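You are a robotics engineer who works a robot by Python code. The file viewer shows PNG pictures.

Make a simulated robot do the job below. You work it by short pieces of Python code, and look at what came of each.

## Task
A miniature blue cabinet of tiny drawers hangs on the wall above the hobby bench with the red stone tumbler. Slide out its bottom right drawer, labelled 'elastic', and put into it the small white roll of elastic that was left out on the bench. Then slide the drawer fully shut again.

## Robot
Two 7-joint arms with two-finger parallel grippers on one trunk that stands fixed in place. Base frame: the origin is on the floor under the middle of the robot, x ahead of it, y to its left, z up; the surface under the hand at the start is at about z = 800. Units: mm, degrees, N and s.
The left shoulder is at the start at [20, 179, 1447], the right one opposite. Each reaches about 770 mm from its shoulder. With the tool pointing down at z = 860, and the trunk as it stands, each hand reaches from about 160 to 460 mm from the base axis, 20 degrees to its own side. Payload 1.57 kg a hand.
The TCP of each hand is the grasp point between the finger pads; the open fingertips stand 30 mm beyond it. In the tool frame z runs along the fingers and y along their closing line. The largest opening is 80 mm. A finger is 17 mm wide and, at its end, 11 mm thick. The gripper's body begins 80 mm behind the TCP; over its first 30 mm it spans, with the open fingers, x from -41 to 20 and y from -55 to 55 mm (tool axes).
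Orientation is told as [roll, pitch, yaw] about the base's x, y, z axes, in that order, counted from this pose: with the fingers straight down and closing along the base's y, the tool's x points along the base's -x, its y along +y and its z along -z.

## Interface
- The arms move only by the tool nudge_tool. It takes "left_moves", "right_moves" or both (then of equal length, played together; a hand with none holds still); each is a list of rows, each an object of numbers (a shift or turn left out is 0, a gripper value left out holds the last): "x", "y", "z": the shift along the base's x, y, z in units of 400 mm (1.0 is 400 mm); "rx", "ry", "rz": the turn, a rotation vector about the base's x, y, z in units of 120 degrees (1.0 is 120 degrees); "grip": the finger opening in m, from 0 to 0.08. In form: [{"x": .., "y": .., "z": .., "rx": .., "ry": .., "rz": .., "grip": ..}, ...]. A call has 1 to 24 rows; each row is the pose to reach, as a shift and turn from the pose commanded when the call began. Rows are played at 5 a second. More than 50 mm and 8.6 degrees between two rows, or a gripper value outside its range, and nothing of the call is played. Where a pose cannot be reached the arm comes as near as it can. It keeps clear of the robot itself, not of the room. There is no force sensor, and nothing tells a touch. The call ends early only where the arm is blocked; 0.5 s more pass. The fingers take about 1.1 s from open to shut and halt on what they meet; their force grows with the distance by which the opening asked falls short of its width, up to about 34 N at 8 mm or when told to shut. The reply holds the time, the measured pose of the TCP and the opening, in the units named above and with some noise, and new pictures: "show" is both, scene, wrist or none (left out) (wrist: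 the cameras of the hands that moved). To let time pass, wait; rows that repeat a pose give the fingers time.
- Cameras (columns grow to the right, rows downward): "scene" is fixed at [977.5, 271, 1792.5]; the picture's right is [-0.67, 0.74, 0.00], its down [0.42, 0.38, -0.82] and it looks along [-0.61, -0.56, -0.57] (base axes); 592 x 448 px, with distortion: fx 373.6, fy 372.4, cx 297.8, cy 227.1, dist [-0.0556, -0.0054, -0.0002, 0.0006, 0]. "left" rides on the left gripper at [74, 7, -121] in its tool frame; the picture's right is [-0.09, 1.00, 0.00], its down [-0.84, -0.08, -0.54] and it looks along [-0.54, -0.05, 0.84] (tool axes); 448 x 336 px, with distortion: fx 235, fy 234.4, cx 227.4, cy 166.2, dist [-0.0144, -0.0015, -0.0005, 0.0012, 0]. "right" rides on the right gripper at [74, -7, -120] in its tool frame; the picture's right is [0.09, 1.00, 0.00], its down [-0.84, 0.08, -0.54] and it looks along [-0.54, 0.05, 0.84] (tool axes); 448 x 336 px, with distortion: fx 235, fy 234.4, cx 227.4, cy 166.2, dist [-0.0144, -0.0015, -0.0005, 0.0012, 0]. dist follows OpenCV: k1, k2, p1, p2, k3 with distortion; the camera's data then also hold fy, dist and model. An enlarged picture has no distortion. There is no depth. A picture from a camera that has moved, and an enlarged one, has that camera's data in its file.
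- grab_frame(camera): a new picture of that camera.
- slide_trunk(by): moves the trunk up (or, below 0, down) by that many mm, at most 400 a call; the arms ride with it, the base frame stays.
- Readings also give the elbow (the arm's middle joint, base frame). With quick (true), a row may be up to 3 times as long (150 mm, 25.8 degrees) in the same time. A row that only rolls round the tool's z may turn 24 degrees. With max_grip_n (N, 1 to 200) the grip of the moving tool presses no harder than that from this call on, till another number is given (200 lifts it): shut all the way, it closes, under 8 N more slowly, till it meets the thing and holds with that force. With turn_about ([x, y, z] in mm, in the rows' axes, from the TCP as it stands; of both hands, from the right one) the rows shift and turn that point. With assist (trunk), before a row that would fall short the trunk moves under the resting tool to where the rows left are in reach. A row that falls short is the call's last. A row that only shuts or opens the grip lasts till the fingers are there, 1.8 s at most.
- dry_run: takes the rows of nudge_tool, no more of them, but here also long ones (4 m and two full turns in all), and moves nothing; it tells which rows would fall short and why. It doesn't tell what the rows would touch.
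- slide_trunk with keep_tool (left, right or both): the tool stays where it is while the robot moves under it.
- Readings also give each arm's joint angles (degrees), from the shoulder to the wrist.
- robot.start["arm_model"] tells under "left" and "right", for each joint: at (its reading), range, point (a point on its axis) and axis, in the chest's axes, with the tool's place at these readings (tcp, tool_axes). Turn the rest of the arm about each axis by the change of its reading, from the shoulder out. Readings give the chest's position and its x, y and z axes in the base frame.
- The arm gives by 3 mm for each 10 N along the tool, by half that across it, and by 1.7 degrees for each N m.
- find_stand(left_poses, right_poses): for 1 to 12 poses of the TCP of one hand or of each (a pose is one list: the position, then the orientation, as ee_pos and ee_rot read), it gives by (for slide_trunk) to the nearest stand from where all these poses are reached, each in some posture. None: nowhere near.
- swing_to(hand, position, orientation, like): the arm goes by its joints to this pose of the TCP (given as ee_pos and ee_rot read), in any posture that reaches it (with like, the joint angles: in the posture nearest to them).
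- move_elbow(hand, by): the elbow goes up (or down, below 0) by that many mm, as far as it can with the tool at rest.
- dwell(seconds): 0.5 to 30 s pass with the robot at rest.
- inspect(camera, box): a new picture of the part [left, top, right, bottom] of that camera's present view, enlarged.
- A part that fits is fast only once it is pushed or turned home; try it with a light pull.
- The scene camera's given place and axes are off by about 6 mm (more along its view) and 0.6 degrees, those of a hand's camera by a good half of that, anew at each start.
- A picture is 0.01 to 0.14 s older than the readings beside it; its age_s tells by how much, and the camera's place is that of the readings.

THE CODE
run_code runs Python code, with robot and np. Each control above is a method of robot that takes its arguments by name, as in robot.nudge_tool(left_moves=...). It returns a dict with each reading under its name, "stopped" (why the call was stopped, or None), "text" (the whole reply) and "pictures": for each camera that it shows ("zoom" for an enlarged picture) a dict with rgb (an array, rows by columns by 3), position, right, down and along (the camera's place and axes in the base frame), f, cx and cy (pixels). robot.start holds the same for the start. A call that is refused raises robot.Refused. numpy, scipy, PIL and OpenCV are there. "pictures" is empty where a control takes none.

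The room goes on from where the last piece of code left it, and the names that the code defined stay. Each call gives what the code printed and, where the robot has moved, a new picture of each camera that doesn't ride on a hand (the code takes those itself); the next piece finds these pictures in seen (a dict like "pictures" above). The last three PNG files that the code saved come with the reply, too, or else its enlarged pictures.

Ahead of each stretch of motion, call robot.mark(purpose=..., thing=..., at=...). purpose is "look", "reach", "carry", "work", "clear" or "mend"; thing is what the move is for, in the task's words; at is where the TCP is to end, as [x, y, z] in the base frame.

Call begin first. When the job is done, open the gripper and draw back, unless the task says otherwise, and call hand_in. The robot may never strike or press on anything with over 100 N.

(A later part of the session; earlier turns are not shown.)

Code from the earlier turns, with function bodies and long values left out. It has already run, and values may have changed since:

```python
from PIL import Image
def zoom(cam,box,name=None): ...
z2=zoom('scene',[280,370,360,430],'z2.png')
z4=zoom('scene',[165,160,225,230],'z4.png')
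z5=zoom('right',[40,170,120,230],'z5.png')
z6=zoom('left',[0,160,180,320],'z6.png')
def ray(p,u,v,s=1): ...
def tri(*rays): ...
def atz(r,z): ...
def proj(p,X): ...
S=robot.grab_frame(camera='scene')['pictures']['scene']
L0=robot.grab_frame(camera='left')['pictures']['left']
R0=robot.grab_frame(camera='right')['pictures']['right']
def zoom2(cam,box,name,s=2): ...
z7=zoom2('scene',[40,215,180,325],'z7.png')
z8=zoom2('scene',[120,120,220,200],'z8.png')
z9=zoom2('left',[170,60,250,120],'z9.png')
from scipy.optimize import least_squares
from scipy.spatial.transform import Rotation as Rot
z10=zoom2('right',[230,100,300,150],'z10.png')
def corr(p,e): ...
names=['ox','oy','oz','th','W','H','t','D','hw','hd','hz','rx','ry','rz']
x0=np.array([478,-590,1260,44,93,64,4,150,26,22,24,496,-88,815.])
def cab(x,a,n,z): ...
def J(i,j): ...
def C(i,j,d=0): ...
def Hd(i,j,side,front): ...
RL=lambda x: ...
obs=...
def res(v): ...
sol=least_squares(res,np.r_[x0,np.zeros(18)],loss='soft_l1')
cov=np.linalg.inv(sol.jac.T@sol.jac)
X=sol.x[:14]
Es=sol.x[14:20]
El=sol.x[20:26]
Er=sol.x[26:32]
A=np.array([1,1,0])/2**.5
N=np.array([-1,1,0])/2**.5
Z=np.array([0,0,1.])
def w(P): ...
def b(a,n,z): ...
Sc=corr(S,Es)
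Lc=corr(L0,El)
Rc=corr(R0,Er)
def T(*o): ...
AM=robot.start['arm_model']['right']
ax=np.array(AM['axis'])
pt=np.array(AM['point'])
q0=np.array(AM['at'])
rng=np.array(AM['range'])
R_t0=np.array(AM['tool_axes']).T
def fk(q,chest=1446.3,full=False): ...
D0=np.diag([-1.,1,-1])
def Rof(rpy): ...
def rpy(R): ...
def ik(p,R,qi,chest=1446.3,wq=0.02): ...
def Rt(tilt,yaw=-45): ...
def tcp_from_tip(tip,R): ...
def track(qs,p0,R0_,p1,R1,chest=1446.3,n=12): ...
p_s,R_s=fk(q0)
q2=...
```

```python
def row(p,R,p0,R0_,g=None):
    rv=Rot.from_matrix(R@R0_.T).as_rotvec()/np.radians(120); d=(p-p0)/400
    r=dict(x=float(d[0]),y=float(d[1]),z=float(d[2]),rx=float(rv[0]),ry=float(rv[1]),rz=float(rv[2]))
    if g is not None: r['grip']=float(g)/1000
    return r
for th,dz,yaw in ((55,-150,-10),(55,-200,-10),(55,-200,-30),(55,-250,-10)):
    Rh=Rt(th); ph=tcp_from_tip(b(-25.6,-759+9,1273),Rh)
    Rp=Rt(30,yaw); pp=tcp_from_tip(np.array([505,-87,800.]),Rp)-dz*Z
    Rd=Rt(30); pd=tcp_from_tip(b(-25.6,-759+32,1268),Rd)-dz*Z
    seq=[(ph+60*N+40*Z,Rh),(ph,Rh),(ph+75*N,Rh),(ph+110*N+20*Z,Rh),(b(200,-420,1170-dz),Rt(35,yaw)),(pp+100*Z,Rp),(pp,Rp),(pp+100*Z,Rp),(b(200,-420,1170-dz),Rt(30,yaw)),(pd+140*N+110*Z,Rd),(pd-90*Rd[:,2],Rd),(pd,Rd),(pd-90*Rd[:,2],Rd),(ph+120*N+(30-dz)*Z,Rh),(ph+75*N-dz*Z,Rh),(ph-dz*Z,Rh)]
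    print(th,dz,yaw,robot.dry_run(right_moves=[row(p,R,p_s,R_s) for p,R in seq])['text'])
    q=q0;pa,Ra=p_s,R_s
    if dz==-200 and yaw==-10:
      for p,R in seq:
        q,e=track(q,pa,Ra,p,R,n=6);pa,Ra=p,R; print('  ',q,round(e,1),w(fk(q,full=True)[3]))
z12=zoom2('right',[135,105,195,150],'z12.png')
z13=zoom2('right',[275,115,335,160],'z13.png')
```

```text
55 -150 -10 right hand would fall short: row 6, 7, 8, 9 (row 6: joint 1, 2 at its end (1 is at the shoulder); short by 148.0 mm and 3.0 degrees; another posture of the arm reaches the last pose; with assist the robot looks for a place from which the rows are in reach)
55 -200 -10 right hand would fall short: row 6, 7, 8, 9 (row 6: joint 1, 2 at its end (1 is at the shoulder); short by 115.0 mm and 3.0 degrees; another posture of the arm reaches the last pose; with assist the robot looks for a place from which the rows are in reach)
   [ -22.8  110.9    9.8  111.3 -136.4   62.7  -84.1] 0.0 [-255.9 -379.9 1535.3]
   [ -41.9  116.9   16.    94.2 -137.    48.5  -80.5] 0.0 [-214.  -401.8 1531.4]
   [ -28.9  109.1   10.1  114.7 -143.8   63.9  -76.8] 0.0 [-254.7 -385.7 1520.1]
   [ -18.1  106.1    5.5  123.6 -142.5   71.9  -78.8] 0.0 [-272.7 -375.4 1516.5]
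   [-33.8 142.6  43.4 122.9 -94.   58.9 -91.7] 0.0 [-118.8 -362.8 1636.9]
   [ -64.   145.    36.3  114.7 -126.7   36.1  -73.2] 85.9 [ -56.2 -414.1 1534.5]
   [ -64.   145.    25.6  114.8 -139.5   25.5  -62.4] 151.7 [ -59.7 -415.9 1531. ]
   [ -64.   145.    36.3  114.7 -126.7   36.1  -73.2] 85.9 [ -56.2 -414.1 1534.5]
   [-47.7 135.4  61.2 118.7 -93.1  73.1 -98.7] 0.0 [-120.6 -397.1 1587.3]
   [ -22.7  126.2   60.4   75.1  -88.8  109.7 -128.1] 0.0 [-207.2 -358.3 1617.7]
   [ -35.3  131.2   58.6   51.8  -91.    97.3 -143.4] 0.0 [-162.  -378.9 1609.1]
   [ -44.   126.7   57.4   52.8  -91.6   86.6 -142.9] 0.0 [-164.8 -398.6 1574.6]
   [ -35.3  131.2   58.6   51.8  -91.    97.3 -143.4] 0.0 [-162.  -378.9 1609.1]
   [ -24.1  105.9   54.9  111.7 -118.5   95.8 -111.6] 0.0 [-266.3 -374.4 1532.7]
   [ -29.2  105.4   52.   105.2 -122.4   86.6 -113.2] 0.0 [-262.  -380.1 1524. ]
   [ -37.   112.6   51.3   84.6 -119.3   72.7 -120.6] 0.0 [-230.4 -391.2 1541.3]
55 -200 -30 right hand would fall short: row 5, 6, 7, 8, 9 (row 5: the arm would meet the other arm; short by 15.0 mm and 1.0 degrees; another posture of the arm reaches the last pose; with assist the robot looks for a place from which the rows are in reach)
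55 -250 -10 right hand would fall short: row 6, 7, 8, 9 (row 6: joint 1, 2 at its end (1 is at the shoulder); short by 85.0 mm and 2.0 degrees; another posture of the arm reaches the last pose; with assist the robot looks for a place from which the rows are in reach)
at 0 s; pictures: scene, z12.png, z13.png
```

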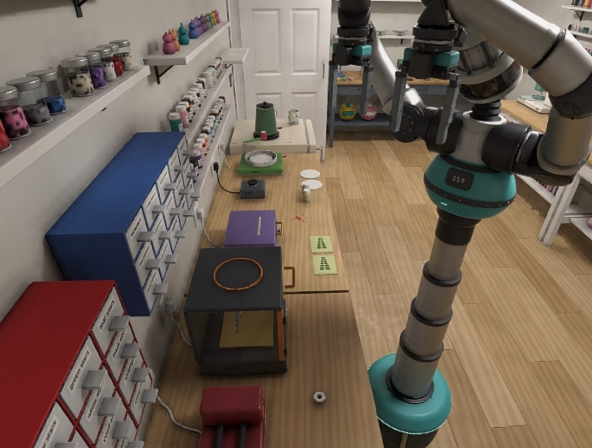

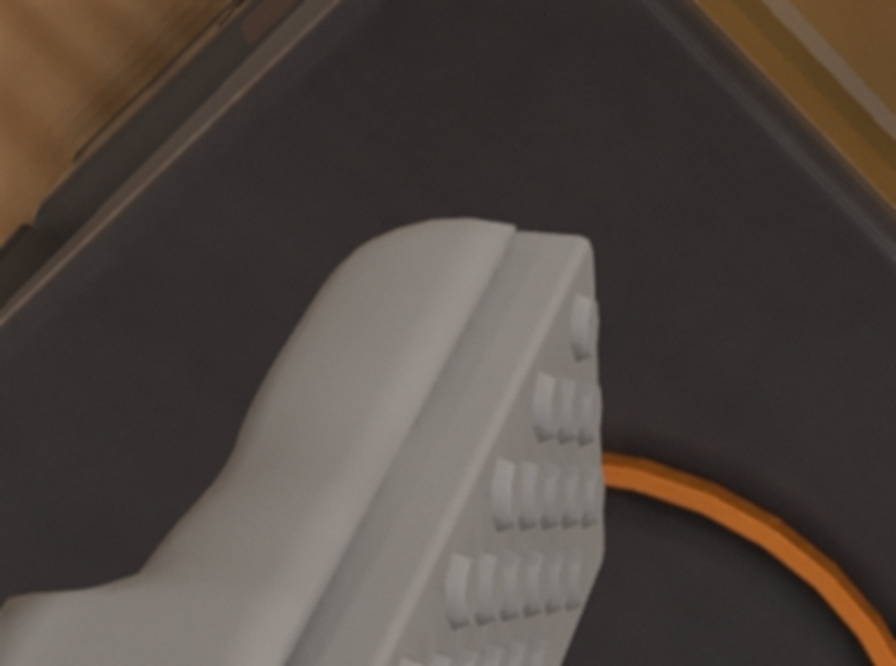

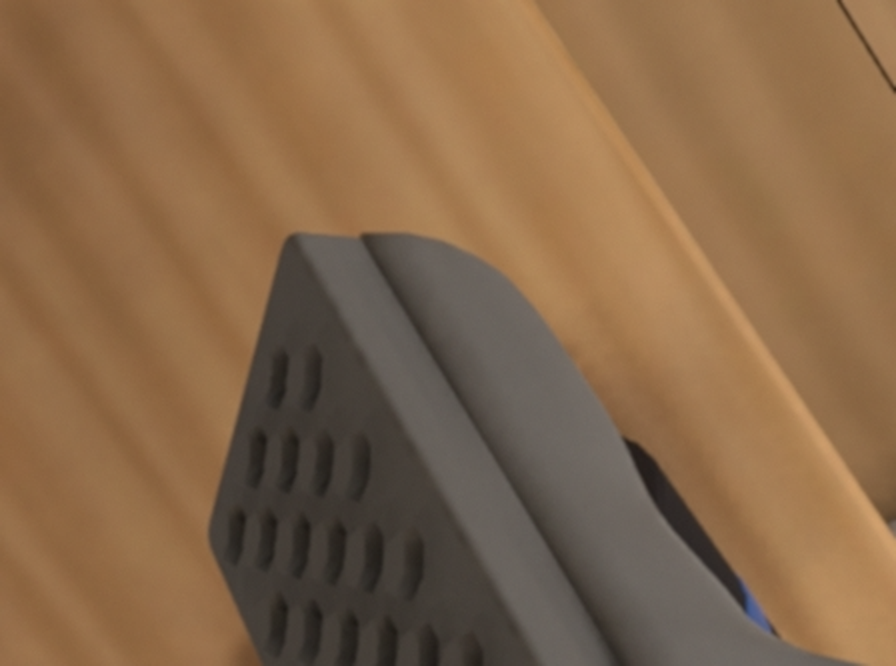

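```python
rs=np.random.RandomState(0)
def sols(p,R,chest,n=60):
    out=[]
    for i in range(n):
        qi=rng[:,0]+rs.rand(7)*(rng[:,1]-rng[:,0])
        q,e=ik(p,R,qi,chest,wq=0.003)
        if e<0.5: out.append(q)
    return out
def margin(q): return np.min(np.minimum(q-rng[:,0],rng[:,1]-q))
def show(lst,chest,k=25):
    lst=sorted(lst,key=lambda q:(q[1]>90,fk(q,chest,True)[3][2]))
    for q in lst[::max(1,len(lst)//k)]: print('  ',q,'m',round(margin(q)),'elbow',w(fk(q,chest,True)[3]))
Rh=Rt(60); ph=tcp_from_tip(b(-25.6,-759+9,1273),Rh)
print('handle'); sh=sols(ph+50*N,Rh,1446,70); show(sh,1446)
print('pick'); Rp=Rt(30,-10); pp=tcp_from_tip(np.array([505,-87,800.]),Rp); show(sols(pp,Rp,1246),1246,14)
print('place'); Rd=Rt(30); pd=tcp_from_tip(b(-25.6,-759+32,1268),Rd); show(sols(pd,Rd,1246),1246,14)
```

```text
handle
   [ 25.7  14.4  27.9 110.6 -12.3 -80.7   8.8] m 33 elbow [ -71.2 -302.6 1205.7]
   [ 29.1   8.7  32.3 110.6 -15.4 -79.1   1.8] m 32 elbow [ -41.4 -295.6 1208.1]
   [ 30.2   7.   33.7 110.6 -16.4 -78.5  -0.3] m 30 elbow [ -32.  -293.5 1209.8]
   [ 20.1  26.4  19.7 110.6  -5.5 -82.9  22.8] m 32 elbow [-130.2 -318.5 1214.2]
   [ 35.8  -0.4  40.5 110.6 159.6  75.3 170. ] m 2 elbow [   8.8 -285.3 1222.4]
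   [ 35.8  -0.4  40.5 110.6 159.6  75.3 170. ] m 2 elbow [   8.8 -285.3 1222.4]
   [ 44.7  -9.1  50.9 110.6 -24.8 -70.2 -22.8] m 14 elbow [  58.3 -277.5 1251.7]
   [ 52.5 -14.4  59.6 110.6 152.6  65.8 147.5] m 9 elbow [  89.8 -274.3 1282.1]
   [ 69.  -20.5  77.7 110.6 -30.  -57.  -50.5] m 2 elbow [ 129.3 -274.8 1350.3]
   [  17.6   71.4  -15.5  110.6 -162.    77.3 -108.2] m 2 elbow [-266.4 -374.1 1359.1]
   [  17.6   71.4  -15.5  110.6 -162.    77.3 -108.2] m 2 elbow [-266.4 -374.1 1359.1]
   [ 71.5 -21.   80.4 110.6 149.9  55.7 126.8] m 2 elbow [ 132.9 -275.5 1361. ]
   [ 30.1  78.6 -33.6 110.6  21.2 -74.5  79.9] m 33 elbow [-271.9 -380.8 1394.7]
   [ 50.8  82.  -57.8 110.6  23.  -72.5  84.9] m 33 elbow [-272.3 -384.3 1417.2]
   [ 62.1  82.8 -70.2 110.6  23.6 -71.8  86.7] m 33 elbow [-271.9 -385.4 1424.9]
   [  70.4   83.   -79.3  110.6 -156.1   71.4  -92.2] m 8 elbow [-271.4 -386.  1429.9]
   [ 89.1 -21.   99.5 110.6 151.2  47.  107.1] m 2 elbow [ 142.1 -284.7 1436.9]
   [ 89.1 -21.   99.6 110.6 -28.8 -46.9 -72.9] m 2 elbow [ 142.1 -284.7 1437. ]
   [ 104.9   82.4 -116.8  110.6   25.3  -69.4   92.3] m 30 elbow [-268.6 -388.4 1450. ]
   [ 95.6 -19.6 106.6 110.6 152.9  43.8  98.8] m 3 elbow [ 138.4 -289.9 1465.6]
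   [103.2 -16.8 114.9 110.6 156.1  40.2  87.6] m 6 elbow [ 128.6 -297.5 1499.8]
   [112.  -11.9 124.7 110.6 162.   36.5  71.7] m 2 elbow [ 108.2 -308.5 1539.5]
   [112.  -11.9 124.7 110.6 162.   36.4  71.7] m 2 elbow [ 108.2 -308.5 1539.5]
   [-64.   98.6  50.7 110.6  25.9 -68.6  94.2] m 2 elbow [-266.8 -389.2 1458.5]
   [-33.3 115.7   6.5 110.6  29.7 -59.1 114. ] m 31 elbow [-230.5 -392.2 1538.3]
   [-36.4 145.  -14.4 110.6  26.9 -43.5 149.8] m 2 elbow [-120.7 -377.1 1618.4]
pick
   [ 17.1  -4.6 -17.   84.9 -13.2 -75.9  27.9] m 18 elbow [ -11.8 -196.9  977.1]
   [ 17.8  -2.4 -19.7  84.9 -11.2 -76.4  30.4] m 21 elbow [ -16.4 -206.3  977.5]
   [ 18.7  -0.2 -22.5  84.9  -9.2 -76.9  33.1] m 23 elbow [ -20.9 -216.   978.5]
   [  15.7  -10.3  -10.3   84.9  162.    74.2 -158.4] m 2 elbow [   1.4 -174.   978.6]
   [  15.7  -10.3  -10.3   84.9  162.    74.2 -158.4] m 2 elbow [   1.4 -174.   978.6]
   [ 14.9 -19.3   0.1  84.9 -25.1 -70.6  12.1] m 4 elbow [  24.8 -141.8  987.6]
   [ 14.9 -21.    2.1  84.9 -26.4 -69.8  10.4] m 2 elbow [  29.3 -136.5  990.2]
   [  14.9  -21.     2.1   84.9  153.6   69.8 -169.6] m 2 elbow [  29.4 -136.5  990.2]
   [ 31.4  17.2 -50.   84.9   9.5 -76.8  56.8] m 38 elbow [ -43.  -303.1 1012.7]
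   [ 34.6  19.5 -55.4  84.9  12.7 -76.   60.9] m 39 elbow [ -43.1 -316.8 1022.7]
   [ 37.1  21.  -59.4  84.9  14.9 -75.3  63.8] m 40 elbow [ -42.5 -326.2 1030.7]
   [  40.6   22.7  -65.1   84.9 -162.    74.2 -112.2] m 2 elbow [ -40.7 -338.2 1042.3]
   [ 58.   26.  -91.4  84.9  30.4 -67.   84.6] m 48 elbow [ -20.9 -377.3 1100. ]
   [  64.4   25.4 -101.1   84.9   34.4  -63.6   90.5] m 46 elbow [  -9.3 -385.2 1122.4]
   [  69.6   24.1 -109.    84.9   37.5  -60.5   95.3] m 38 elbow [   1.7 -388.9 1140.9]
   [  75.9   21.5 -118.8   84.9   41.2  -56.2  101.5] m 28 elbow [  17.7 -389.8 1164.5]
   [  81.5   18.1 -128.1   84.9 -135.5   51.6  -72.4] m 19 elbow [  35.1 -386.4 1186.7]
   [  90.3    8.9 -145.    84.9 -130.3   41.6  -59.7] m 2 elbow [  72.1 -366.8 1224.6]
   [  90.3    8.9 -145.    84.9 -130.3   41.6  -59.7] m 2 elbow [  72.1 -366.8 1224.6]
place
   [  92.3   42.2  -18.1   52.8   14.3 -113.    16.1] m 2 elbow [ -90.3 -430.4 1281.7]
   [  96.5   48.1  -35.2   52.8 -149.2  110.3 -156.8] m 5 elbow [-114.9 -429.7 1292.4]
   [ 95.8  18.7  32.8  52.7 133.7 105.8 170. ] m 2 elbow [   0.2 -406.  1297. ]
   [ 98.4  15.3  40.9  52.7 124.3 102.3 167.1] m 5 elbow [  11.2 -398.7 1307.5]
   [100.4  13.2  46.5  52.8 -62.  -99.6 -14.6] m 15 elbow [  17.5 -393.5 1315.7]
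   [103.6  10.7  54.3  52.8 -70.6 -95.7 -16.3] m 19 elbow [  24.3 -386.  1328.3]
   [ 122.9   55.8  -95.    52.8 -108.3   95.2 -144.5] m 20 elbow [-159.8 -411.9 1345.5]
   [ 126.    55.6 -101.3   52.8   75.4  -93.3   36.1] m 22 elbow [-161.8 -409.2 1351.8]
   [115.5   5.7  80.1  52.7  82.4  81.9 162.3] m 10 elbow [  28.9 -362.6 1374.2]
   [120.2   5.3  89.5  52.7  72.5  77.  163.4] m 9 elbow [  24.1 -355.3 1390.8]
   [ 144.4   48.1 -145.    52.8  -76.    78.7 -143.8] m 2 elbow [-159.7 -384.7 1400.6]
   [-43.1 127.1  55.3  52.7  89.7 -86.   37. ] m 20 elbow [-164.6 -397.4 1376.7]
   [-33.4 134.3  27.5  52.8 110.  -75.8  35.3] m 13 elbow [-155.7 -379.5 1409.7]
   [-32.9 135.2  25.1  52.8 112.  -74.9  34.9] m 12 elbow [-154.1 -377.8 1412.6]
   [ -30.4  140.6   11.5   52.8  -55.2   69.5 -148.2] m 6 elbow [-141.6 -367.4 1428.9]
   [ -29.8  145.     1.6   52.8  -44.6   65.8 -151.5] m 2 elbow [-128.9 -359.9 1439.3]
   [-29.8 145.    1.6  52.8 135.4 -65.8  28.4] m 2 elbow [-128.9 -359.9 1439.3]
at 0 s; pictures: none, as the robot has not moved
```

```python
def evalswing(q1,verbose=False):
    P=np.array([fk(q0+(q1-q0)*s)[0] for s in np.linspace(0,1,21)])
    d=P[-1]-P[0]; t=np.clip((P-P[0])@d/(d@d),0,1); dev=np.linalg.norm(P-P[0]-t[:,None]*d,axis=1).max()
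    if verbose:
        for s in np.linspace(0,1,11):
            q=q0+(q1-q0)*s; p,R=fk(q); F=fk(q,full=True); print('   ',w(p),'z',w(R[:,2]),'elbow',w(F[3]),'wrist',w(F[5]))
    return dev,np.linalg.norm(np.diff(P,axis=0),axis=1).sum(),P[:,2].min()-P[-1,2],(P@N).min()
for tilt in (50,60):
  Rh=Rt(tilt); ph=tcp_from_tip(b(-25.6,-759+9,1273),Rh); pre=ph+90*N+30*Z
  for qi in ([25,30,15,115,0,-85,25],[15,50,-5,115,10,-85,50],[15,65,-15,115,15,-80,70],[40,78,-45,115,20,-80,80],[80,82,-90,115,25,-75,90],[20,70,-15,115,-160,80,-110],[45,78,-50,115,-155,75,-100],[70,82,-80,115,-155,75,-95]):
    q,e=ik(pre,Rh,np.array(qi,float)); print(tilt,q,round(e,1),np.array(evalswing(q)),w(fk(q,full=True)[3]))
for ch in (1446,1346,1296,1246):
    for back in (0,90):
        q,e=ik(pd-back*Rd[:,2],Rd,np.array([70,55,-50,80,45,-90,40.]),ch); print('place',ch,back,q,round(e,1))
    q,e=ik(pp,Rp,np.array([35,20,-55,85,13,-76,61.]),ch); print('pick',ch,q,round(e,1),w(fk(q,ch,True)[3]))
```

```text
50 [  27.1   32.2   16.7  115.7    2.  -104.8   23.7] 0.0 [ 297.8  954.1    0.  -694.8] [-132.  -350.4 1243. ]
50 [ 21.3  54.9   4.1 115.7  21.3 -99.7  48.5] 0.0 [ 277.7  876.7    0.  -688.7] [-220.6 -371.4 1302.1]
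50 [ 22.6  70.8  -8.4 115.7  32.4 -92.   63.8] 0.0 [ 262.9  823.2    0.  -680.4] [-260.6 -379.7 1365. ]
50 [ 45.1  82.6 -39.4 115.7  39.6 -83.9  74.8] 0.0 [ 242.4  759.5    0.  -675.6] [-276.6 -382.  1422.8]
50 [ 86.6  85.1 -84.2 115.7  42.  -80.5  78.8] 0.0 [ 221.7  698.7    0.  -675.1] [-278.6 -381.8 1446. ]
50 [  24.1   73.3  -11.6  115.7 -146.    90.5 -113.9] 0.0 [  58.2  398.2    0.  -637. ] [-265.1 -380.5 1376.2]
50 [  50.1   83.3  -45.1  115.7 -139.9   83.3 -104.4] 0.0 [  82.   423.8    0.  -637. ] [-277.2 -382.  1427.1]
50 [  76.7   84.9  -73.8  115.7 -138.4   81.1 -101.9] 0.0 [ 101.   449.2   -0.2 -637. ] [-278.4 -381.9 1441.9]
60 [ 18.5  29.6  17.7 121.4  -3.7 -93.7  25.9] 0.0 [ 264.6  871.5    0.  -676. ] [-145.4 -321.8 1218.7]
60 [ 11.8  53.6   6.2 121.4  10.7 -92.1  52.3] 0.0 [ 251.7  806.7    0.  -669.7] [-235.6 -352.  1285.4]
60 [ 11.8  72.8  -6.3 121.4  20.5 -86.5  72. ] 0.0 [ 240.3  756.4    0.  -660.8] [-276.2 -369.3 1364.8]
60 [ 40.5  85.  -43.1 121.4  25.9 -81.   85. ] 0.0 [ 217.6  690.     0.  -658.7] [-285.  -376.3 1426. ]
60 [ 82.8  86.5 -87.5 121.4  27.  -79.4  88.2] 0.0 [ 196.1  633.8    0.  -660.3] [-284.7 -377.4 1441.8]
60 [  13.9   76.4  -10.7  121.4 -157.9   85.1 -104.3] 0.0 [  56.4  399.8    0.  -634. ] [-280.3 -371.7 1381.7]
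60 [  45.6   85.5  -48.6  121.4 -153.9   80.7  -94.5] 0.0 [  92.1  439.7    0.  -634. ] [-285.  -376.6 1428.7]
60 [  72.9   86.5  -77.1  121.4 -153.2   79.7  -92.4] 0.0 [ 114.3  470.5   -0.3 -634. ] [-284.8 -377.3 1438.9]
place 1446 0 [ 63.9  66.2 -45.4  76.5  52.5 -86.5  46.2] 0.0
place 1446 90 [  71.3   69.   -42.8   87.7   55.3 -101.2   49.5] 0.0
pick 1446 [ 36.8  -5.9 -60.   11.6   1.8 -23.1  67. ] 18.6 [  55.5 -232.  1224.6]
place 1346 0 [ 80.3  61.2 -44.3  69.9  48.9 -99.9  38. ] 0.0
place 1346 90 [  92.7   60.9  -47.4   75.5   51.2 -113.    40.2] 0.0
pick 1346 [ 32.2  12.3 -58.6  60.9   7.2 -56.2  63.1] 0.0 [ -21.7 -286.  1108.7]
place 1296 0 [  90.2   57.   -45.7   63.    45.6 -104.8   33.1] 0.0
place 1296 90 [ 109.5   57.4  -62.    65.7   54.9 -113.    37.4] 0.0
pick 1296 [ 32.9  16.7 -57.2  74.6   9.9 -66.7  62. ] 0.0 [ -37.  -302.8 1064.3]
place 1246 0 [ 101.2   51.5  -48.5   52.8   41.7 -107.3   27.4] 0.0
place 1246 90 [ 121.1   50.2  -69.5   51.7   54.3 -113.    31.2] 0.0
pick 1246 [ 34.7  19.6 -55.5  84.9  12.7 -76.   61. ] 0.0 [ -43.1 -317.1 1023. ]
at 0 s; pictures: none, as the robot has not moved
```

```python
def ikm(p,R,qi,chest):
    def f(q):
        P,Rq=fk(q,chest); m=np.minimum(q-rng[:,0],rng[:,1]-q)
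        return np.r_[P-p,200*Rot.from_matrix(Rq@R.T).as_rotvec(),0.02*(q-qi),0.03*np.maximum(0,20-m)]
    s=least_squares(f,np.clip(qi,rng[:,0]+2.1,rng[:,1]-2.1),bounds=(rng[:,0]+2,rng[:,1]-2))
    return s.x,np.linalg.norm(s.fun[:6])
def sim(q,seq):
    ch=seq[0][2]; pa,Ra=fk(q,ch)
    for p,R,c in seq:
        rv=Rot.from_matrix(R@Ra.T).as_rotvec()
        for s in np.linspace(0,1,6)[1:]:
            q,e=ikm(pa+(p-pa)*s,Rot.from_rotvec(rv*s).as_matrix()@Ra,q,ch+(c-ch)*s)
        pa,Ra,ch=p,R,c; F=fk(q,ch,True)
        print('  ',w(p),ch,q,round(e,1),'el',w(F[3]),'wr',w(F[5]))
Rh=Rt(50); ph=tcp_from_tip(b(-25.6,-759+10,1273),Rh); pre=ph+70*N+25*Z
qpre,e=ik(pre,Rh,np.array([24,73,-12,115,-146,90,-114.]))
for c1,c2,yaw in ((1286,1446,-45),(1286,1286,-45),(1286,1286,-30)):
    Rp=Rt(30,yaw); pp=tcp_from_tip(np.array([505,-90,800.]),Rp)
    print(c1,c2,yaw)
    sim(qpre,[(pre,Rh,1446),(ph,Rh,1446),(ph+75*N,Rh,1446),(ph+110*N+10*Z,Rh,1446),(b(200,-450,1200),Rt(35,yaw),1446),(b(200,-450,1200-160),Rt(35,yaw),c1),(pp+100*Z,Rp,c1),(pp,Rp,c1),(pp+100*Z,Rp,c1),(b(200,-430,1150),Rt(30,yaw),c1),(pd+140*N+110*Z,Rd,c2),(pd-80*Rd[:,2],Rd,c2),(pd,Rd,c2),(pd-80*Rd[:,2],Rd,c2),(ph+120*N+30*Z,Rh,c2),(ph+75*N,Rh,c2),(ph,Rh,c2)])
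```

```text
1286 1446 -45
   [ -25.6 -656.  1317.3] 1446 [  28.9   73.9  -17.5  110.9 -145.7   86.6 -114.7] 0.0 el [-261.5 -384.2 1381. ] wr [ -25.6 -495.2 1452.3]
   [ -25.6 -726.  1292.3] 1446 [  40.7   67.8  -28.3   90.9 -148.3   75.4 -123.3] 0.0 el [-229.7 -397.8 1369.3] wr [ -25.6 -565.2 1427.3]
   [ -25.6 -651.  1292.3] 1446 [  32.9   79.2  -30.3  112.  -145.    80.7 -106.3] 0.0 el [-272.  -382.1 1401.6] wr [ -25.6 -490.2 1427.3]
   [ -25.6 -616.  1302.3] 1446 [  31.6   83.4  -29.9  120.9 -143.    84.6 -100.5] 0.0 el [-283.5 -376.7 1418.2] wr [ -25.6 -455.2 1437.3]
   [ 200. -450. 1200.] 1446 [  63.2   36.   -71.2  108.8 -144.   110.1  -76.1] 0.0 el [ -56.7 -408.1 1340.7] wr [ 200.  -329.6 1372. ]
   [ 200. -450. 1040.] 1286 [  78.8   38.   -90.8  108.8 -132.4  101.   -65.6] 0.0 el [ -52.3 -423.1 1237.8] wr [ 200.  -329.6 1212. ]
   [ 293.4 -405.7  926. ] 1286 [  69.7   15.4  -95.7   77.9 -135.3   87.4  -65. ] 0.0 el [  42.4 -366.8 1183.3] wr [ 293.5 -300.7 1107.8]
   [ 293.4 -405.7  826. ] 1286 [  60.     7.7  -99.7   57.9 -140.7   73.4  -66. ] 0.0 el [  56.6 -326.2 1135.5] wr [ 293.5 -300.7 1007.8]
   [ 293.4 -405.7  926. ] 1286 [  69.7   15.4  -95.7   77.9 -135.2   87.4  -65. ] 0.0 el [  42.5 -366.8 1183.4] wr [ 293.5 -300.7 1107.8]
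   [ 200. -430. 1150.] 1286 [ 101.4   37.9  -94.8  110.6 -107.9  102.3  -65.5] 0.0 el [ -51.8 -423.3 1332.4] wr [ 200.  -325.  1331.9]
   [ -25.6 -572.  1404. ] 1446 [ 125.1   79.9 -100.6  110.7 -105.3  101.4 -110.5] 0.0 el [-264.3 -387.7 1486.9] wr [ -25.6 -467.  1585.9]
   [ -25.6 -672.  1363.3] 1446 [ 117.5   73.5 -105.6   86.8 -108.1   84.7 -123.4] 0.0 el [-233.6 -403.6 1489.5] wr [ -25.6 -567.  1545.1]
   [ -25.6 -712.  1294. ] 1446 [ 107.9   70.1 -109.    76.5 -107.7   70.8 -125.5] 0.0 el [-214.4 -413.6 1475.5] wr [ -25.6 -607.  1475.9]
   [ -25.6 -672.  1363.3] 1446 [ 117.4   73.5 -105.5   86.8 -108.2   84.7 -123.4] 0.0 el [-233.6 -403.7 1489.4] wr [ -25.6 -567.  1545.1]
   [ -25.6 -606.  1322.3] 1446 [ 112.4   86.9 -110.8  123.2 -137.7   83.7  -96.3] 0.0 el [-286.8 -375.8 1452.9] wr [ -25.6 -445.2 1457.3]
   [ -25.6 -651.  1292.3] 1446 [ 108.6   83.5 -113.8  112.  -140.    73.4  -96.6] 0.0 el [-273.3 -385.2 1453.9] wr [ -25.6 -490.2 1427.3]
   [ -25.6 -726.  1292.3] 1446 [ 106.6   75.7 -114.    90.9 -134.5   61.4 -104.6] 0.0 el [-239.6 -403.9 1462.6] wr [ -25.6 -565.2 1427.3]
1286 1286 -45
   [ -25.6 -656.  1317.3] 1446 [  28.9   73.9  -17.5  110.9 -145.7   86.6 -114.7] 0.0 el [-261.5 -384.2 1381. ] wr [ -25.6 -495.2 1452.3]
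   [ -25.6 -726.  1292.3] 1446 [  40.7   67.8  -28.3   90.9 -148.3   75.4 -123.3] 0.0 el [-229.7 -397.8 1369.3] wr [ -25.6 -565.2 1427.3]
   [ -25.6 -651.  1292.3] 1446 [  32.9   79.2  -30.3  112.  -145.    80.7 -106.3] 0.0 el [-272.  -382.1 1401.6] wr [ -25.6 -490.2 1427.3]
   [ -25.6 -616.  1302.3] 1446 [  31.6   83.4  -29.9  120.9 -143.    84.6 -100.5] 0.0 el [-283.5 -376.7 1418.2] wr [ -25.6 -455.2 1437.3]
   [ 200. -450. 1200.] 1446 [  63.2   36.   -71.2  108.8 -144.   110.1  -76.1] 0.0 el [ -56.7 -408.1 1340.7] wr [ 200.  -329.6 1372. ]
   [ 200. -450. 1040.] 1286 [  78.8   38.   -90.8  108.8 -132.4  101.   -65.6] 0.0 el [ -52.3 -423.1 1237.8] wr [ 200.  -329.6 1212. ]
   [ 293.4 -405.7  926. ] 1286 [  69.7   15.4  -95.7   77.9 -135.3   87.4  -65. ] 0.0 el [  42.4 -366.8 1183.3] wr [ 293.5 -300.7 1107.8]
   [ 293.4 -405.7  826. ] 1286 [  60.     7.7  -99.7   57.9 -140.7   73.4  -66. ] 0.0 el [  56.6 -326.2 1135.5] wr [ 293.5 -300.7 1007.8]
   [ 293.4 -405.7  926. ] 1286 [  69.7   15.4  -95.7   77.9 -135.2   87.4  -65. ] 0.0 el [  42.5 -366.8 1183.4] wr [ 293.5 -300.7 1107.8]
   [ 200. -430. 1150.] 1286 [ 101.4   37.9  -94.8  110.6 -107.9  102.3  -65.5] 0.0 el [ -51.8 -423.3 1332.4] wr [ 200.  -325.  1331.9]
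   [ -25.6 -572.  1404. ] 1286 [ 151.7   61.  -113.    85.   -93.2  110.5 -123. ] 0.0 el [-221.9 -374.  1425. ] wr [ -25.6 -467.  1585.8]
   [ -25.6 -672.  1363.3] 1286 [ 144.3   55.5 -124.    63.4  -92.1   92.9 -137.1] 0.0 el [-187.8 -386.3 1426.3] wr [ -25.6 -567.  1545.1]
   [ -25.6 -712.  1294. ] 1286 [ 135.4   57.8 -125.5   61.3  -92.7   82.5 -137.9] 0.0 el [-183.2 -401.4 1398.9] wr [ -25.6 -607.  1475.9]
   [ -25.6 -672.  1363.3] 1286 [ 144.3   55.5 -124.    63.4  -92.1   92.9 -137.1] 0.0 el [-187.8 -386.3 1426.3] wr [ -25.6 -567.  1545.1]
   [ -25.6 -606.  1322.3] 1286 [ 151.    76.4 -123.5  112.2 -117.2   95.4 -110.8] 0.0 el [-267.9 -378.  1358.2] wr [ -25.6 -445.2 1457.3]
   [ -25.6 -651.  1292.3] 1286 [ 145.8   76.1 -126.5  104.9 -120.6   85.8 -112.8] 0.0 el [-262.3 -383.3 1352.5] wr [ -25.6 -490.2 1427.3]
   [ -25.6 -726.  1292.3] 1286 [ 138.3   68.3 -127.    83.6 -116.7   72.4 -121.1] 0.0 el [-228.5 -395.8 1370.7] wr [ -25.6 -565.2 1427.3]
1286 1286 -30
   [ -25.6 -656.  1317.3] 1446 [  28.9   73.9  -17.5  110.9 -145.7   86.6 -114.7] 0.0 el [-261.5 -384.2 1381. ] wr [ -25.6 -495.2 1452.3]
   [ -25.6 -726.  1292.3] 1446 [  40.7   67.8  -28.3   90.9 -148.3   75.4 -123.3] 0.0 el [-229.7 -397.8 1369.3] wr [ -25.6 -565.2 1427.3]
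   [ -25.6 -651.  1292.3] 1446 [  32.9   79.2  -30.3  112.  -145.    80.7 -106.3] 0.0 el [-272.  -382.1 1401.6] wr [ -25.6 -490.2 1427.3]
   [ -25.6 -616.  1302.3] 1446 [  31.6   83.4  -29.9  120.9 -143.    84.6 -100.5] 0.0 el [-283.5 -376.7 1418.2] wr [ -25.6 -455.2 1437.3]
   [ 200. -450. 1200.] 1446 [  57.3   40.7  -65.2  115.  -147.3  103.4  -91.3] 0.0 el [ -87.4 -407.2 1327.6] wr [ 168.9 -333.7 1372. ]
   [ 200. -450. 1040.] 1286 [  66.2   43.1  -76.3  115.  -141.8   99.   -85.1] 0.0 el [ -87.3 -419.  1198.8] wr [ 168.9 -333.7 1212. ]
   [ 289.6 -406.2  926. ] 1286 [  61.8   21.7  -85.6   86.7 -145.7   86.3  -81.3] 0.0 el [   5.6 -374.4 1155.3] wr [ 262.4 -304.8 1107.9]
   [ 289.6 -406.2  826. ] 1286 [  58.6   14.9  -98.3   68.6 -146.8   69.2  -75.7] 0.0 el [  26.1 -347.4 1132. ] wr [ 262.4 -304.8 1007.9]
   [ 289.6 -406.2  926. ] 1286 [  68.5   21.7  -95.1   86.7 -139.7   82.3  -76. ] 0.0 el [  14.  -382.7 1180.6] wr [ 262.4 -304.8 1107.8]
   [ 200. -430. 1150.] 1286 [  94.9   43.3  -86.5  116.2 -113.5  100.5  -80.8] 0.0 el [ -76.4 -430.4 1307.5] wr [ 172.9 -328.6 1331.9]
   [ -25.6 -572.  1404. ] 1286 [ 147.1   61.8 -106.3   85.   -95.8  113.  -123.2] 0.0 el [-218.2 -380.  1417.3] wr [ -25.6 -467.  1585.8]
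   [ -25.6 -672.  1363.3] 1286 [ 143.3   55.9 -122.2   63.4  -93.1   93.6 -137.1] 0.0 el [-187.6 -387.7 1424. ] wr [ -25.6 -567.  1545.1]
   [ -25.6 -712.  1294. ] 1286 [ 134.5   58.1 -123.7   61.3  -93.6   83.2 -137.9] 0.0 el [-183.3 -402.3 1396.7] wr [ -25.6 -607.  1475.9]
   [ -25.6 -672.  1363.3] 1286 [ 143.4   55.8 -122.2   63.4  -93.1   93.6 -137.1] 0.0 el [-187.6 -387.7 1424.1] wr [ -25.6 -567.  1545.1]
   [ -25.6 -606.  1322.3] 1286 [ 150.7   76.5 -123.2  112.2 -117.2   95.4 -110.8] 0.0 el [-267.9 -378.2 1357.9] wr [ -25.6 -445.2 1457.3]
   [ -25.6 -651.  1292.3] 1286 [ 145.5   76.2 -126.2  104.9 -120.6   85.9 -112.8] 0.0 el [-262.3 -383.4 1352.1] wr [ -25.6 -490.2 1427.3]
   [ -25.6 -726.  1292.3] 1286 [ 138.2   68.3 -126.8   83.6 -116.7   72.5 -121.2] 0.0 el [-228.5 -395.9 1370.4] wr [ -25.6 -565.2 1427.3]
at 0 s; pictures: none, as the robot has not moved
```

```python
qpre,e=ik(pre,Rh,np.array([38,78,-30,111,-143,84,-110.])); print(qpre,e,evalswing(qpre))
robot.mark(purpose='reach',thing="tab of the bottom right drawer 'elastic'",at=[float(v) for v in ph])
r=robot.swing_to(hand='right',position=[float(v) for v in pre],orientation=[0,-50,-45],like=[float(v) for v in qpre])
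print(r['text'])
g=robot.grab_frame(camera='right'); R1=g['pictures']['right']
Image.fromarray(R1['rgb']).resize((896,672),Image.LANCZOS).save('r1.png')
print({k:v for k,v in g.items() if k not in('pictures','text')})
```

```text
[  37.6   78.6  -30.   110.9 -142.7   83.3 -110.1] 0.0003206071232992404 (np.float64(71.75662186365682), np.float64(428.94085435371335), np.float64(0.0), np.float64(-656.018675230215))
time_s: 3.0
left_ee_pos: [339.1, -15.5, 1565.5]
left_ee_rot: [0.1, 0.1, 0.0]
left_grip_width: 80.1
left_joint angles: [132.0, 9.3, -84.0, 68.3, -53.2, 114.6, -110.4]
left_elbow: [235.6, 198.0, 1646.2]
right_ee_pos: [445.2, -482.6, 1317.0]
right_ee_rot: [0.0, -50.0, -44.9]
right_grip_width: 79.8
right_joint angles: [34.1, 77.7, -26.5, 110.8, -143.6, 83.3, -110.7]
right_elbow: [83.8, -459.0, 1402.5]
trunk travel left (down, up): [-500.0, 70.0]
chest position: [0.3, 0.3, 1449.9]
chest axes: [[1.0, 0.0, 0.0003], [0.0, 1.0, 0.0001], [-0.0003, -0.0001, 1.0]]
{'stopped': None, 'taken': ''}
at 3 s; pictures: scene, r1.png
```

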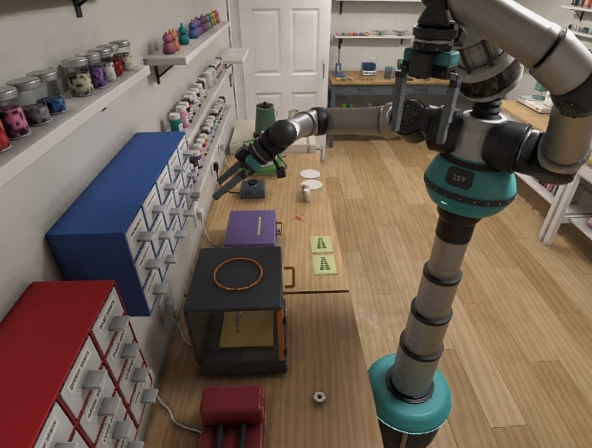

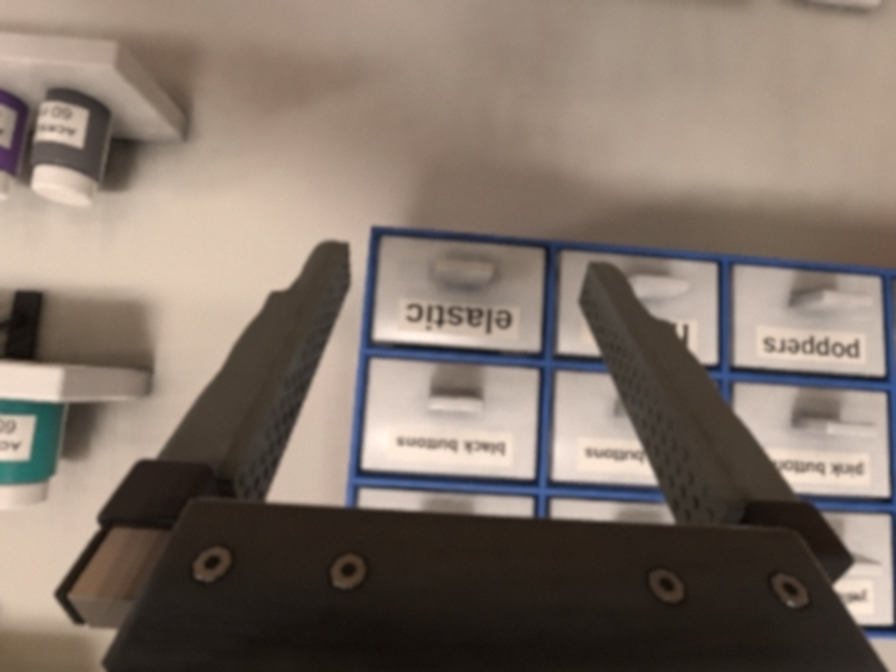

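```python
st1=r
y1=zoom2('right',[175,100,295,190],'y1.png')
y2=zoom2('right',[168,100,448,310],'y2.png')
y3=zoom2('scene',[185,150,265,210],'y3.png')
```

```text
at 3 s; pictures: y1.png, y2.png, y3.png
```

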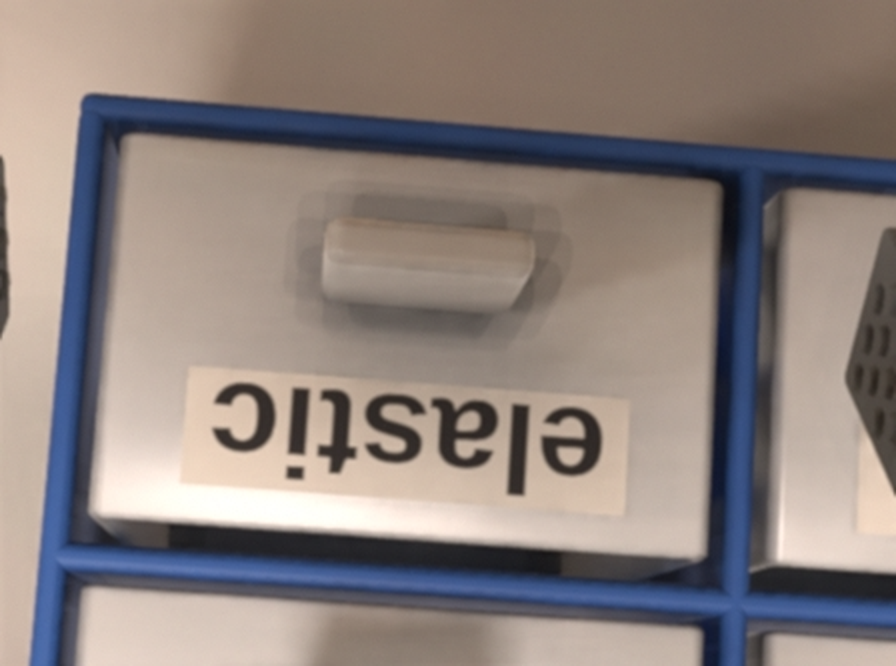

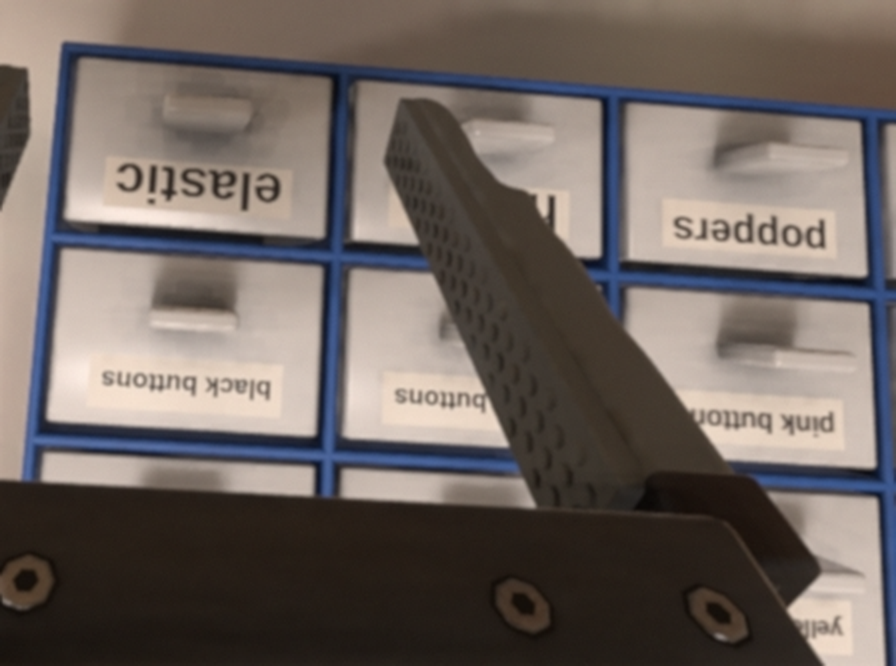

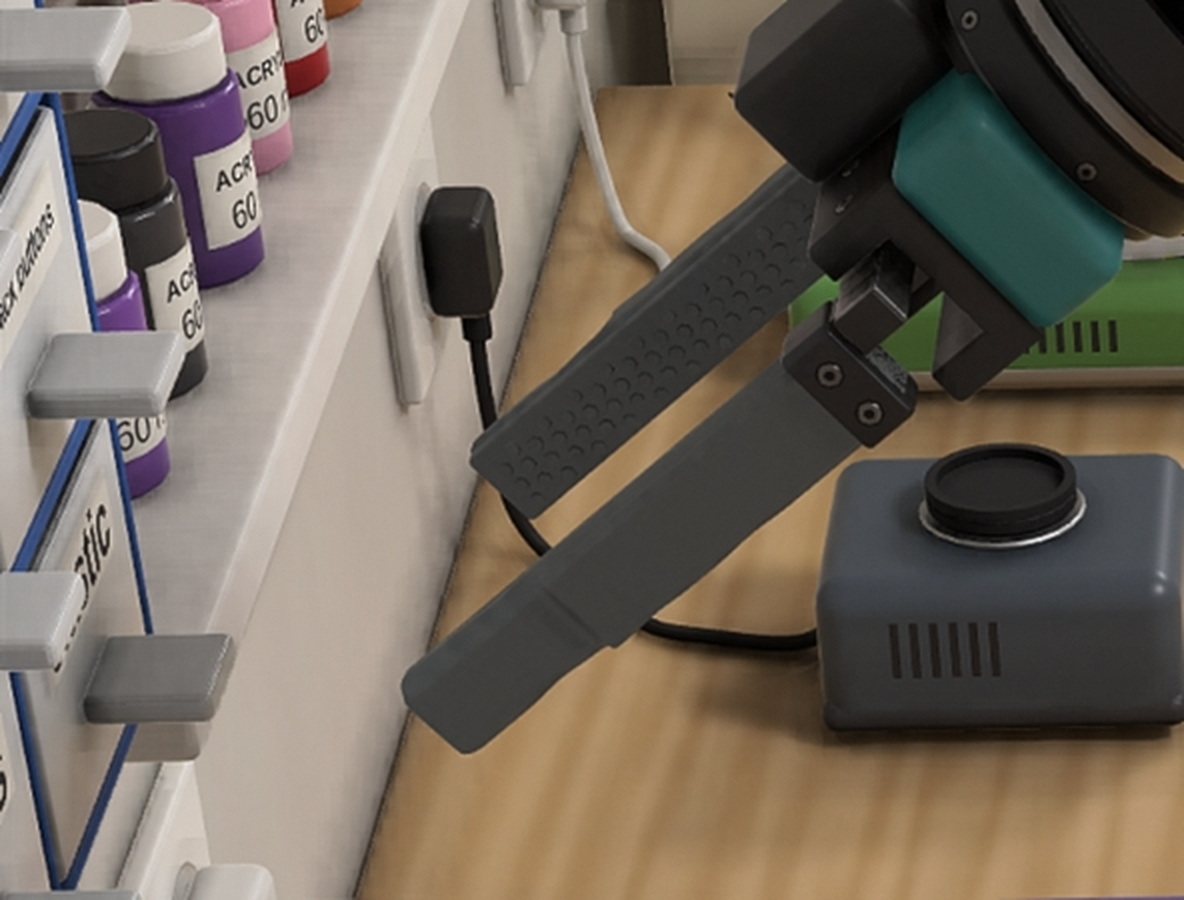

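```python
def corr2(p,e):
    B=np.stack([p['right'],p['down'],p['along']],1)
    return corr(p,np.r_[B@e[:3],B@e[3:6]])
def toolpt(st,v): 
    P=np.array(st['right_ee_pos'])+Rof(st['right_ee_rot'])@np.array(v,float); return lambda x:P
obs=[o for o in obs if not(o[3]==158 and o[4]==574)]
obs+=[('r',y1,2,93,106,J(0,0)),('r',y1,2,752,158,J(1,0)),('r',y1,2,735,604,J(1,1)),('r',y1,2,54,558,J(0,1)),
('r',y2,2,613,94,J(2,0)),('r',y2,2,873,114,J(3,0)),('r',y2,2,613,277,J(2,1)),('r',y2,2,885,293,J(3,1)),('r',y2,2,329,457,J(1,2)),('r',y2,2,31,441,J(0,2)),('r',y2,2,892,483,J(3,2)),
('r',y1,2,323,253,Hd(0,0,-1,1)),('r',y1,2,534,269,Hd(0,0,1,1)),('r',y1,2,321,300,Hd(0,0,-1,0)),('r',y1,2,511,314,Hd(0,0,1,0)),
('r',y2,2,149,326,Hd(0,1,-1,1)),('r',y2,2,237,331,Hd(0,1,1,1))]
s0=robot.start
fing=[('r',z12,2,593,236,toolpt(s0,[8.3,-40,30])),('r',z12,2,606,552,toolpt(s0,[-8.3,-40,30])),('r',z13,2,290,232,toolpt(s0,[8.3,40,30])),('r',z13,2,207,535,toolpt(s0,[-8.3,40,30])),
('s',y3,2,469,461,toolpt(st1,[-8.3,-40,30])),('s',y3,2,531,520,toolpt(st1,[8.3,-40,30]))]
obs+=fing
def res(v):
    x=v[:14]; E={'s':v[14:20],'l':v[20:26],'r':v[26:32]}
    out=[]
    for c,p,s,u,w_,f in obs:
        q=proj(corr2(p,E[c]),f(x))[0]
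        sig=max(p['f']*0.0015,0.7)
        out+=list((q-np.array([(u+.5)/s-.5,(w_+.5)/s-.5]))/sig)
    out+=list(E['s']/np.array([4,4,8,.4,.4,.4]))+list(E['l']/np.array([2.5,2.5,3,.25,.25,.25]))+list(E['r']/np.array([2.5,2.5,3,.25,.25,.25]))
    return np.array(out)
sol=least_squares(res,np.r_[X,np.zeros(18)],loss='soft_l1')
cov=np.linalg.inv(sol.jac.T@sol.jac)
for n_,v_,s_ in zip(names,sol.x,np.sqrt(np.diag(cov))): print(n_,round(v_,2),round(s_,2))
print(np.round(sol.x[14:].reshape(3,6),2).tolist()); print(res(sol.x)[:-18].reshape(-1,2).T)
X=sol.x[:14]; Es=sol.x[14:20]; El=sol.x[20:26]; Er=sol.x[26:32]
print('handle front centre top',w(Hd(0,0,0,1)(X)),'origin',w(X[:3]))
def atn(r,n):
    o,d=r; return o+d*(n-o@N)/(d@N)
nf=w(X[:3])[1]; yc=corr2(y1,Er)
for nm,u,v in (('front BR',120,133),('front BL',723,181),('front TR',88,515),('front TL',708,560)): print(nm,w(atn(ray(yc,u,v,2),nf)))
for nm,u,v in (('tab BR',325,217),('tab BL',535,233),('tab TR',323,253),('tab TL',534,269)): print(nm,w(atn(ray(yc,u,v,2),nf+X[9])))
```

```text
ox 482.18 0.7
oy -579.05 0.95
oz 1260.63 0.47
th 45.17 0.16
W 90.19 0.5
H 60.77 0.35
t 3.91 1.11
D 123.76 1.16
hw 25.15 0.32
hd 24.22 0.48
hz 23.4 0.31
rx 496.68 2.26
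ry -88.36 2.13
rz 818.0 4.75
[[2.42, 3.18, 27.0, 0.19, -0.26, -0.3], [0.36, -1.06, 6.57, 0.12, 0.27, 0.24], [-3.02, -2.61, 4.16, -0.7, -0.1, 0.36]]
[[-0.7 -0.2 -0.2 -0.2  0.1 -0.2 -0.   0.2  0.1  0.2 -0.   0.6  0.8  0.1
  -1.2 -1.3  0.1  0.   0.2  0.3 -1.6  1.   1.  -1.2  0.7  0.7  0.5 -0.2
  -0.7 -0.2 -0.5 -0.1  4.   0.8  1.9  1.1 -0.9 -1.6 -2.  -3.7 -0.2  0.2
  -0.1 -0.7  0.7  0.2 -0.9  0.9  0.6  1.3 -2.2  0.   0.1 -1.1  0.5 -0.4
   0.  -1.1 -0.4  1.9  0.6  0.6 -0.5 -0.4  0.3  0.7]
 [ 2.2  1.3  3.4  4.  -0.8 -0.8  0.1 -0.5 -0.5  1.   1.5 -0.7 -0.4 -0.
   0.1 -0.1 -0.4 -0.1 -1.4 -0.6 -0.2  0.   0.5  0.4 -0.7 -2.2 -0.1  0.2
   1.1 -0.   0.6  1.5  0.6 -0.6 -0.6 -0.3  0.4 -1.   0.4  1.6 -0.1 -0.
  -0.1  1.   1.6  0.8  0.6 -1.3 -0.7 -0.4  1.1 -0.2 -0.3  3.  -0.1 -0.1
  -0.9 -0.8 -0.8 -0.3 -0.8  1.4 -1.5  0.4 -0.5 -0.5]]
handle front centre top [ -23.5 -726.  1284. ] origin [ -68.5 -750.4 1260.6]
front BR [ -64.4 -750.4 1263.7]
front BL [  17.6 -750.4 1263.5]
front TR [ -64.3 -750.4 1315.3]
front TL [  17.8 -750.4 1315.5]
tab BR [ -36.3 -726.2 1279.6]
tab BL [ -10.9 -726.2 1279.6]
tab TR [ -36.2 -726.2 1284.1]
tab TL [ -10.7 -726.2 1284. ]
at 3 s; pictures: none, as the robot has not moved
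```

```python
from scipy.interpolate import CubicSpline, PchipInterpolator
cmd=[pre.copy(),Rh.copy(),80.]
def ease(n):
    t=np.arange(1,n+1)/n; return 0.5*(1-np.cos(np.pi*t))*0.75+0.25*t
def bez(ctrl,s):
    P=[np.array(c,float) for c in ctrl]
    while len(P)>1: P=[(1-s)*a+s*b_ for a,b_ in zip(P[:-1],P[1:])]
    return P[0]
def path(ctrl,R1,n,g1=None,rspan=(0,1),gspan=(0,0.8)):
    ctrl=[cmd[0]]+list(ctrl)
    ss=np.linspace(0,1,200); P=np.array([bez(ctrl,s) for s in ss]); L=np.r_[0,np.cumsum(np.linalg.norm(np.diff(P,axis=0),axis=1))]
    rv=Rot.from_matrix(R1@cmd[1].T).as_rotvec(); out=[]
    for i,e in enumerate(ease(n)):
        p=bez(ctrl,np.interp(e*L[-1],L,ss))
        k=np.clip((e-rspan[0])/(rspan[1]-rspan[0]),0,1)
        kg=np.clip(((i+1)/n-gspan[0])/(gspan[1]-gspan[0]),0,1)
        out.append((p,Rot.from_rotvec(rv*k).as_matrix()@cmd[1],None if g1 is None else cmd[2]+(g1-cmd[2])*kg))
    return out
def rows(ps): return [row(p,R,cmd[0],cmd[1],g) for p,R,g in ps]
def play(ps,**kw):
    r=robot.nudge_tool(right_moves=rows(ps),**kw)
    cmd[0]=ps[-1][0].copy(); cmd[1]=ps[-1][1].copy()
    gs=[g for _,_,g in ps if g is not None]
    if gs: cmd[2]=gs[-1]
    print('stopped',r['stopped'],'t',r['time_s'],'tcp',w(r['right_ee_pos']),'cmd',w(cmd[0]),r['right_ee_rot'],'grip',r['right_grip_width'],r['right_joint angles'],'chest',r['chest position'])
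    return r
ph=tcp_from_tip(b(-23.5,-741.5,1276.5),Rh)
robot.mark(purpose='reach',thing="tab of the bottom right drawer 'elastic'",at=[float(v) for v in ph])
ps=path([ph+30*N+3*Z,ph],Rh,7,g1=40)
st2=play(ps)
y4=zoom2('right',[175,85,295,175],'y4.png')
y5=zoom2('scene',[175,160,235,205],'y5.png')
```

```text
stopped None t 4.8 tcp [ -23.8 -719.  1295.6] cmd [ -23.5 -718.5 1295.8] [0.1, -49.7, -45.0] grip 40.0 [42.7, 69.8, -32.3, 92.8, -146.7, 75.6, -120.6] chest [-0.9, -0.6, 1447.4]
at 5 s; pictures: scene, y4.png, y5.png
```

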